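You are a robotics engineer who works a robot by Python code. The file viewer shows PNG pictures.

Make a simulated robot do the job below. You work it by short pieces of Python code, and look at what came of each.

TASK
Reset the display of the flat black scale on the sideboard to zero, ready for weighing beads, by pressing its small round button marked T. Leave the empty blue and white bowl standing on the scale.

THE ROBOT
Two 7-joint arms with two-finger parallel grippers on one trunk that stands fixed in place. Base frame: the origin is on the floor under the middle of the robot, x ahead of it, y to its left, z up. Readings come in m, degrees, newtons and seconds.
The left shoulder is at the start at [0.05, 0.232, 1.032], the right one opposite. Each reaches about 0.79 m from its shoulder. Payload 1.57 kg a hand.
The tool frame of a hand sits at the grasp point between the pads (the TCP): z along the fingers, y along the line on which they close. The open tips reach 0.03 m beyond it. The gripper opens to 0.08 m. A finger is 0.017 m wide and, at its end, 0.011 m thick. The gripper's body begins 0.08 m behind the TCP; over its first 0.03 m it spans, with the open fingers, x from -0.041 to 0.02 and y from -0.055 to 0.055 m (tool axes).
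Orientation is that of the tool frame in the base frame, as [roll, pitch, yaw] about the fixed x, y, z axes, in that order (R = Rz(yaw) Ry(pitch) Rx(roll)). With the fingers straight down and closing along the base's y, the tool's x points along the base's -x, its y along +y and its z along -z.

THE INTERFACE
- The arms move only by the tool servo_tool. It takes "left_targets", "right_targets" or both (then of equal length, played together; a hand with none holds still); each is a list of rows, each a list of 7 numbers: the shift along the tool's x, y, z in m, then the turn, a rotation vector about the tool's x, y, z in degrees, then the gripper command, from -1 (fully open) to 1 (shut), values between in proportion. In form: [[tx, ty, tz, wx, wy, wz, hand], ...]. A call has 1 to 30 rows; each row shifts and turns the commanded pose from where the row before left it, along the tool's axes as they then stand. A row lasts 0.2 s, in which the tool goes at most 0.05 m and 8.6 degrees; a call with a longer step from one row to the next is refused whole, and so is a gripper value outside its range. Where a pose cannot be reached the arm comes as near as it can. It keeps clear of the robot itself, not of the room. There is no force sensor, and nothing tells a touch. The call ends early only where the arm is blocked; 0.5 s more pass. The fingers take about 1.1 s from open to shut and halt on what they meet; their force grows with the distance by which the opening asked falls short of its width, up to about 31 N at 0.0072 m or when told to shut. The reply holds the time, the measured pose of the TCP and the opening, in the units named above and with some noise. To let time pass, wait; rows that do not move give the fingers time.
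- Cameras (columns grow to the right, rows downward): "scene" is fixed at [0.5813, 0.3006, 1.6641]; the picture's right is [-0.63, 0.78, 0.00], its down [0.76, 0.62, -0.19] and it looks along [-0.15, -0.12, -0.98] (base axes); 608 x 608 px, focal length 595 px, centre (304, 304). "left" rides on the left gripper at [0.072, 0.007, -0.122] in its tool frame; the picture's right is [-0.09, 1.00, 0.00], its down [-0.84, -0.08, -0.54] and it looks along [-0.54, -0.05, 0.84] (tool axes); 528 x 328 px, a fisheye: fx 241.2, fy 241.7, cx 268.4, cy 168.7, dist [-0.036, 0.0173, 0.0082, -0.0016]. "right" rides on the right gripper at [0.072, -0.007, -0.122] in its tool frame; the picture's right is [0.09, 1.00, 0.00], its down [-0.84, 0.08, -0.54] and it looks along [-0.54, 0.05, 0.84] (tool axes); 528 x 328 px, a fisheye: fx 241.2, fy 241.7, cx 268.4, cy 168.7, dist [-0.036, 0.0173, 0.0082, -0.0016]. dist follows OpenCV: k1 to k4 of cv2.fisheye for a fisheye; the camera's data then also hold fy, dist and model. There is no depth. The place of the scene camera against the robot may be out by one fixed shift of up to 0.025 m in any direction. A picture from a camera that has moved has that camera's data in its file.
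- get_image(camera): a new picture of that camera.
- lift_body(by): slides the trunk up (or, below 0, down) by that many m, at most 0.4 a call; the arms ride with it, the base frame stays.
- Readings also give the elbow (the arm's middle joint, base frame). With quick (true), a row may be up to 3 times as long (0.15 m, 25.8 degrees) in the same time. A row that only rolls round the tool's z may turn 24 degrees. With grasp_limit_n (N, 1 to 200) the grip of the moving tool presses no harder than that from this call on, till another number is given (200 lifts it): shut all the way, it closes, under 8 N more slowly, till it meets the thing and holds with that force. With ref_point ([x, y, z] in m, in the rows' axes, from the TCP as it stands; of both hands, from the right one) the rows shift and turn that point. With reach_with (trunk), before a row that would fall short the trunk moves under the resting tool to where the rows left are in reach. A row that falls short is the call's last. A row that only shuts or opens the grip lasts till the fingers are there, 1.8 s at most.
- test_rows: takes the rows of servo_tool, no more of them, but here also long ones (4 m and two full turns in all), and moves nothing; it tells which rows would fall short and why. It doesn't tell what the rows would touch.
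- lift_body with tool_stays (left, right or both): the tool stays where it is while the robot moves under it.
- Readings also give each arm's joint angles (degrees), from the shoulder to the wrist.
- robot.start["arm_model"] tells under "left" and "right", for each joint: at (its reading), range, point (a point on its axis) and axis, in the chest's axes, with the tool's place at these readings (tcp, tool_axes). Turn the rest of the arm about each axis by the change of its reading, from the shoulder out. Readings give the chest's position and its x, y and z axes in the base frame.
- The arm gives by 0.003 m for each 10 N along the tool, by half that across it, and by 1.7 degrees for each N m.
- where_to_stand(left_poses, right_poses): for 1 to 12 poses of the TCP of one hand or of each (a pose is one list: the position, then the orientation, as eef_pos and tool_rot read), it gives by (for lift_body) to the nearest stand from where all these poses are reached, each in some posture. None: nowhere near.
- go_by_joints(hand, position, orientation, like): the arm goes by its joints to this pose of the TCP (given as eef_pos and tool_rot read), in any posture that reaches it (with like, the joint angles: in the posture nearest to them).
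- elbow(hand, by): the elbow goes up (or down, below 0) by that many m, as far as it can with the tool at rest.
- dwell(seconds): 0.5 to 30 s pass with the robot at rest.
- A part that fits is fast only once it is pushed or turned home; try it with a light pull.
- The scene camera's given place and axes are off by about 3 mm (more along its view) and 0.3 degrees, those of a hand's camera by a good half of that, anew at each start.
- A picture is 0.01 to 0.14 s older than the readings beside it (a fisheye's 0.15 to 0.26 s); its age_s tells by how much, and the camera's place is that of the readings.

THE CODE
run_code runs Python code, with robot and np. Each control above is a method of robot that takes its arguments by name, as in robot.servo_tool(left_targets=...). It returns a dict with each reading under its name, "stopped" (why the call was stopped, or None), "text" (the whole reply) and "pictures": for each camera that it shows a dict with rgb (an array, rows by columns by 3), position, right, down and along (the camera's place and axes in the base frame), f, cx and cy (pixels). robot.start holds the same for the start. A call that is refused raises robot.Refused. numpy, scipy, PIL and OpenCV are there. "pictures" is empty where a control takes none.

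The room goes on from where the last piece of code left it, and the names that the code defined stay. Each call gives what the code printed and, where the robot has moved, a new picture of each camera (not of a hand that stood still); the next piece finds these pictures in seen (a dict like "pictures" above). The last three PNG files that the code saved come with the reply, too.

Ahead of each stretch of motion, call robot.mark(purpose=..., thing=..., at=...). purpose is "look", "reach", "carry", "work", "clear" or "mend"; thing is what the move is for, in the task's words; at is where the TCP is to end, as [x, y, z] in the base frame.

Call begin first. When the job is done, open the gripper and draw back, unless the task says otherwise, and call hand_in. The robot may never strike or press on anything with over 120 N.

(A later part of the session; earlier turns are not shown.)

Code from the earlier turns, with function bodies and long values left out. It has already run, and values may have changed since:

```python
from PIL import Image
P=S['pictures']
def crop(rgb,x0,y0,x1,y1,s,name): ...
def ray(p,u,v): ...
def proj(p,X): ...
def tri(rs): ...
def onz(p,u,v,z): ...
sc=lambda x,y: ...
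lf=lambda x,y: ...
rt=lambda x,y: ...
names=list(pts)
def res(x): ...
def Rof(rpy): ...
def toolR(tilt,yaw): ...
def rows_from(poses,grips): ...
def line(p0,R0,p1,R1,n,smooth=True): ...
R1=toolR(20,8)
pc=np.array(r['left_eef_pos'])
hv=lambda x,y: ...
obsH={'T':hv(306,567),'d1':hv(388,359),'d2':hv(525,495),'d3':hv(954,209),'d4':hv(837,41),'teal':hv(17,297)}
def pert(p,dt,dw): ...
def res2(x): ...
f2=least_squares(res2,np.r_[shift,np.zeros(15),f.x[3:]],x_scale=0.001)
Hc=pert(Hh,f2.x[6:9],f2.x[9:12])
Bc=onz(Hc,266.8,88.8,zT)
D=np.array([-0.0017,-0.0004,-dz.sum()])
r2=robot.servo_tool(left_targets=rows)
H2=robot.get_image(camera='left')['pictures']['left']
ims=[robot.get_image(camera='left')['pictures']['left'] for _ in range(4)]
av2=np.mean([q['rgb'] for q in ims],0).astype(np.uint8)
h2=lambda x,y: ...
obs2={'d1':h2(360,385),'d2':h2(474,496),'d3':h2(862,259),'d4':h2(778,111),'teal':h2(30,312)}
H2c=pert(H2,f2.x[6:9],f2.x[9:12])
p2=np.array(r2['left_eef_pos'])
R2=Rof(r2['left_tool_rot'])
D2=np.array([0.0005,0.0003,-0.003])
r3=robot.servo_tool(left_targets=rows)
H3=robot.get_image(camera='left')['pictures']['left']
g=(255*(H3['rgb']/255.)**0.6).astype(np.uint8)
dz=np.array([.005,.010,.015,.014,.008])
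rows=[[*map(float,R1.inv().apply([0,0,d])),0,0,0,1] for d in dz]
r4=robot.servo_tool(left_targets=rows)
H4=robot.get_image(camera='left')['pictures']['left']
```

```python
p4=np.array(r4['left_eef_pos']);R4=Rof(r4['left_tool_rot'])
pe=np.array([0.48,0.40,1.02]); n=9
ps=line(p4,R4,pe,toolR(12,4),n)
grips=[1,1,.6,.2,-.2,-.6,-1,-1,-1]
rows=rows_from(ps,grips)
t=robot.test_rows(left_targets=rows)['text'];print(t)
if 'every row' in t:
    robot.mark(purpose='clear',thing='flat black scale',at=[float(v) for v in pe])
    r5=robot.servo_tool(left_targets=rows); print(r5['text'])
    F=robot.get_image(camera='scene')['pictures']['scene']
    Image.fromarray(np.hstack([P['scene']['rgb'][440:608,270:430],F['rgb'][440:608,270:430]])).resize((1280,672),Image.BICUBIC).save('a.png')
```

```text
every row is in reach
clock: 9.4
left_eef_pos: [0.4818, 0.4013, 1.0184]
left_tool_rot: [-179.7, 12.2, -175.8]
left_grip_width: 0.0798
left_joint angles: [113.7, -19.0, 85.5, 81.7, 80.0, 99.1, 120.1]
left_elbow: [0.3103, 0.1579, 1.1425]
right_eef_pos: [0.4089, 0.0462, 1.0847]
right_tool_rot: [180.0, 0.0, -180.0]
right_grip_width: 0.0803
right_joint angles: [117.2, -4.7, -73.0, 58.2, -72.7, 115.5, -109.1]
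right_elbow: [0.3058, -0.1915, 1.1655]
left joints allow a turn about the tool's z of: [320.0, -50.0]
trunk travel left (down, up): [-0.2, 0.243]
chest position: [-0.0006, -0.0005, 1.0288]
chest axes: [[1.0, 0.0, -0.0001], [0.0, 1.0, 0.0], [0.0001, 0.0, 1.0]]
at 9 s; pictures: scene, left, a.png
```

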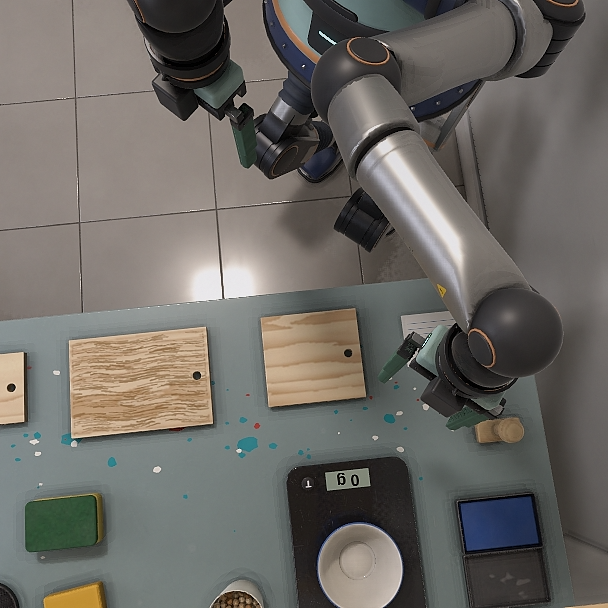

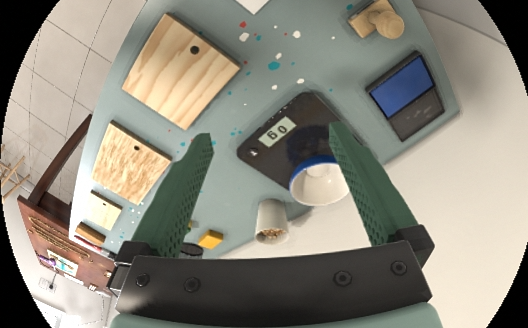

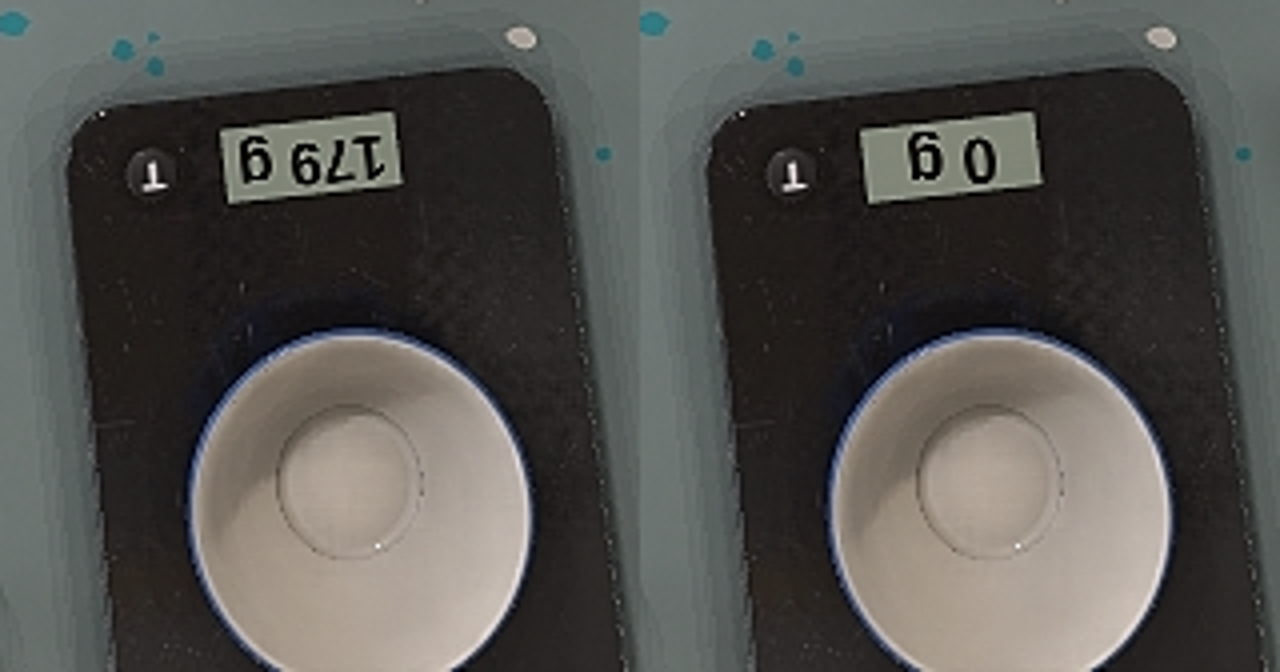

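Request:
hand_in()

```text
Handed in.
```

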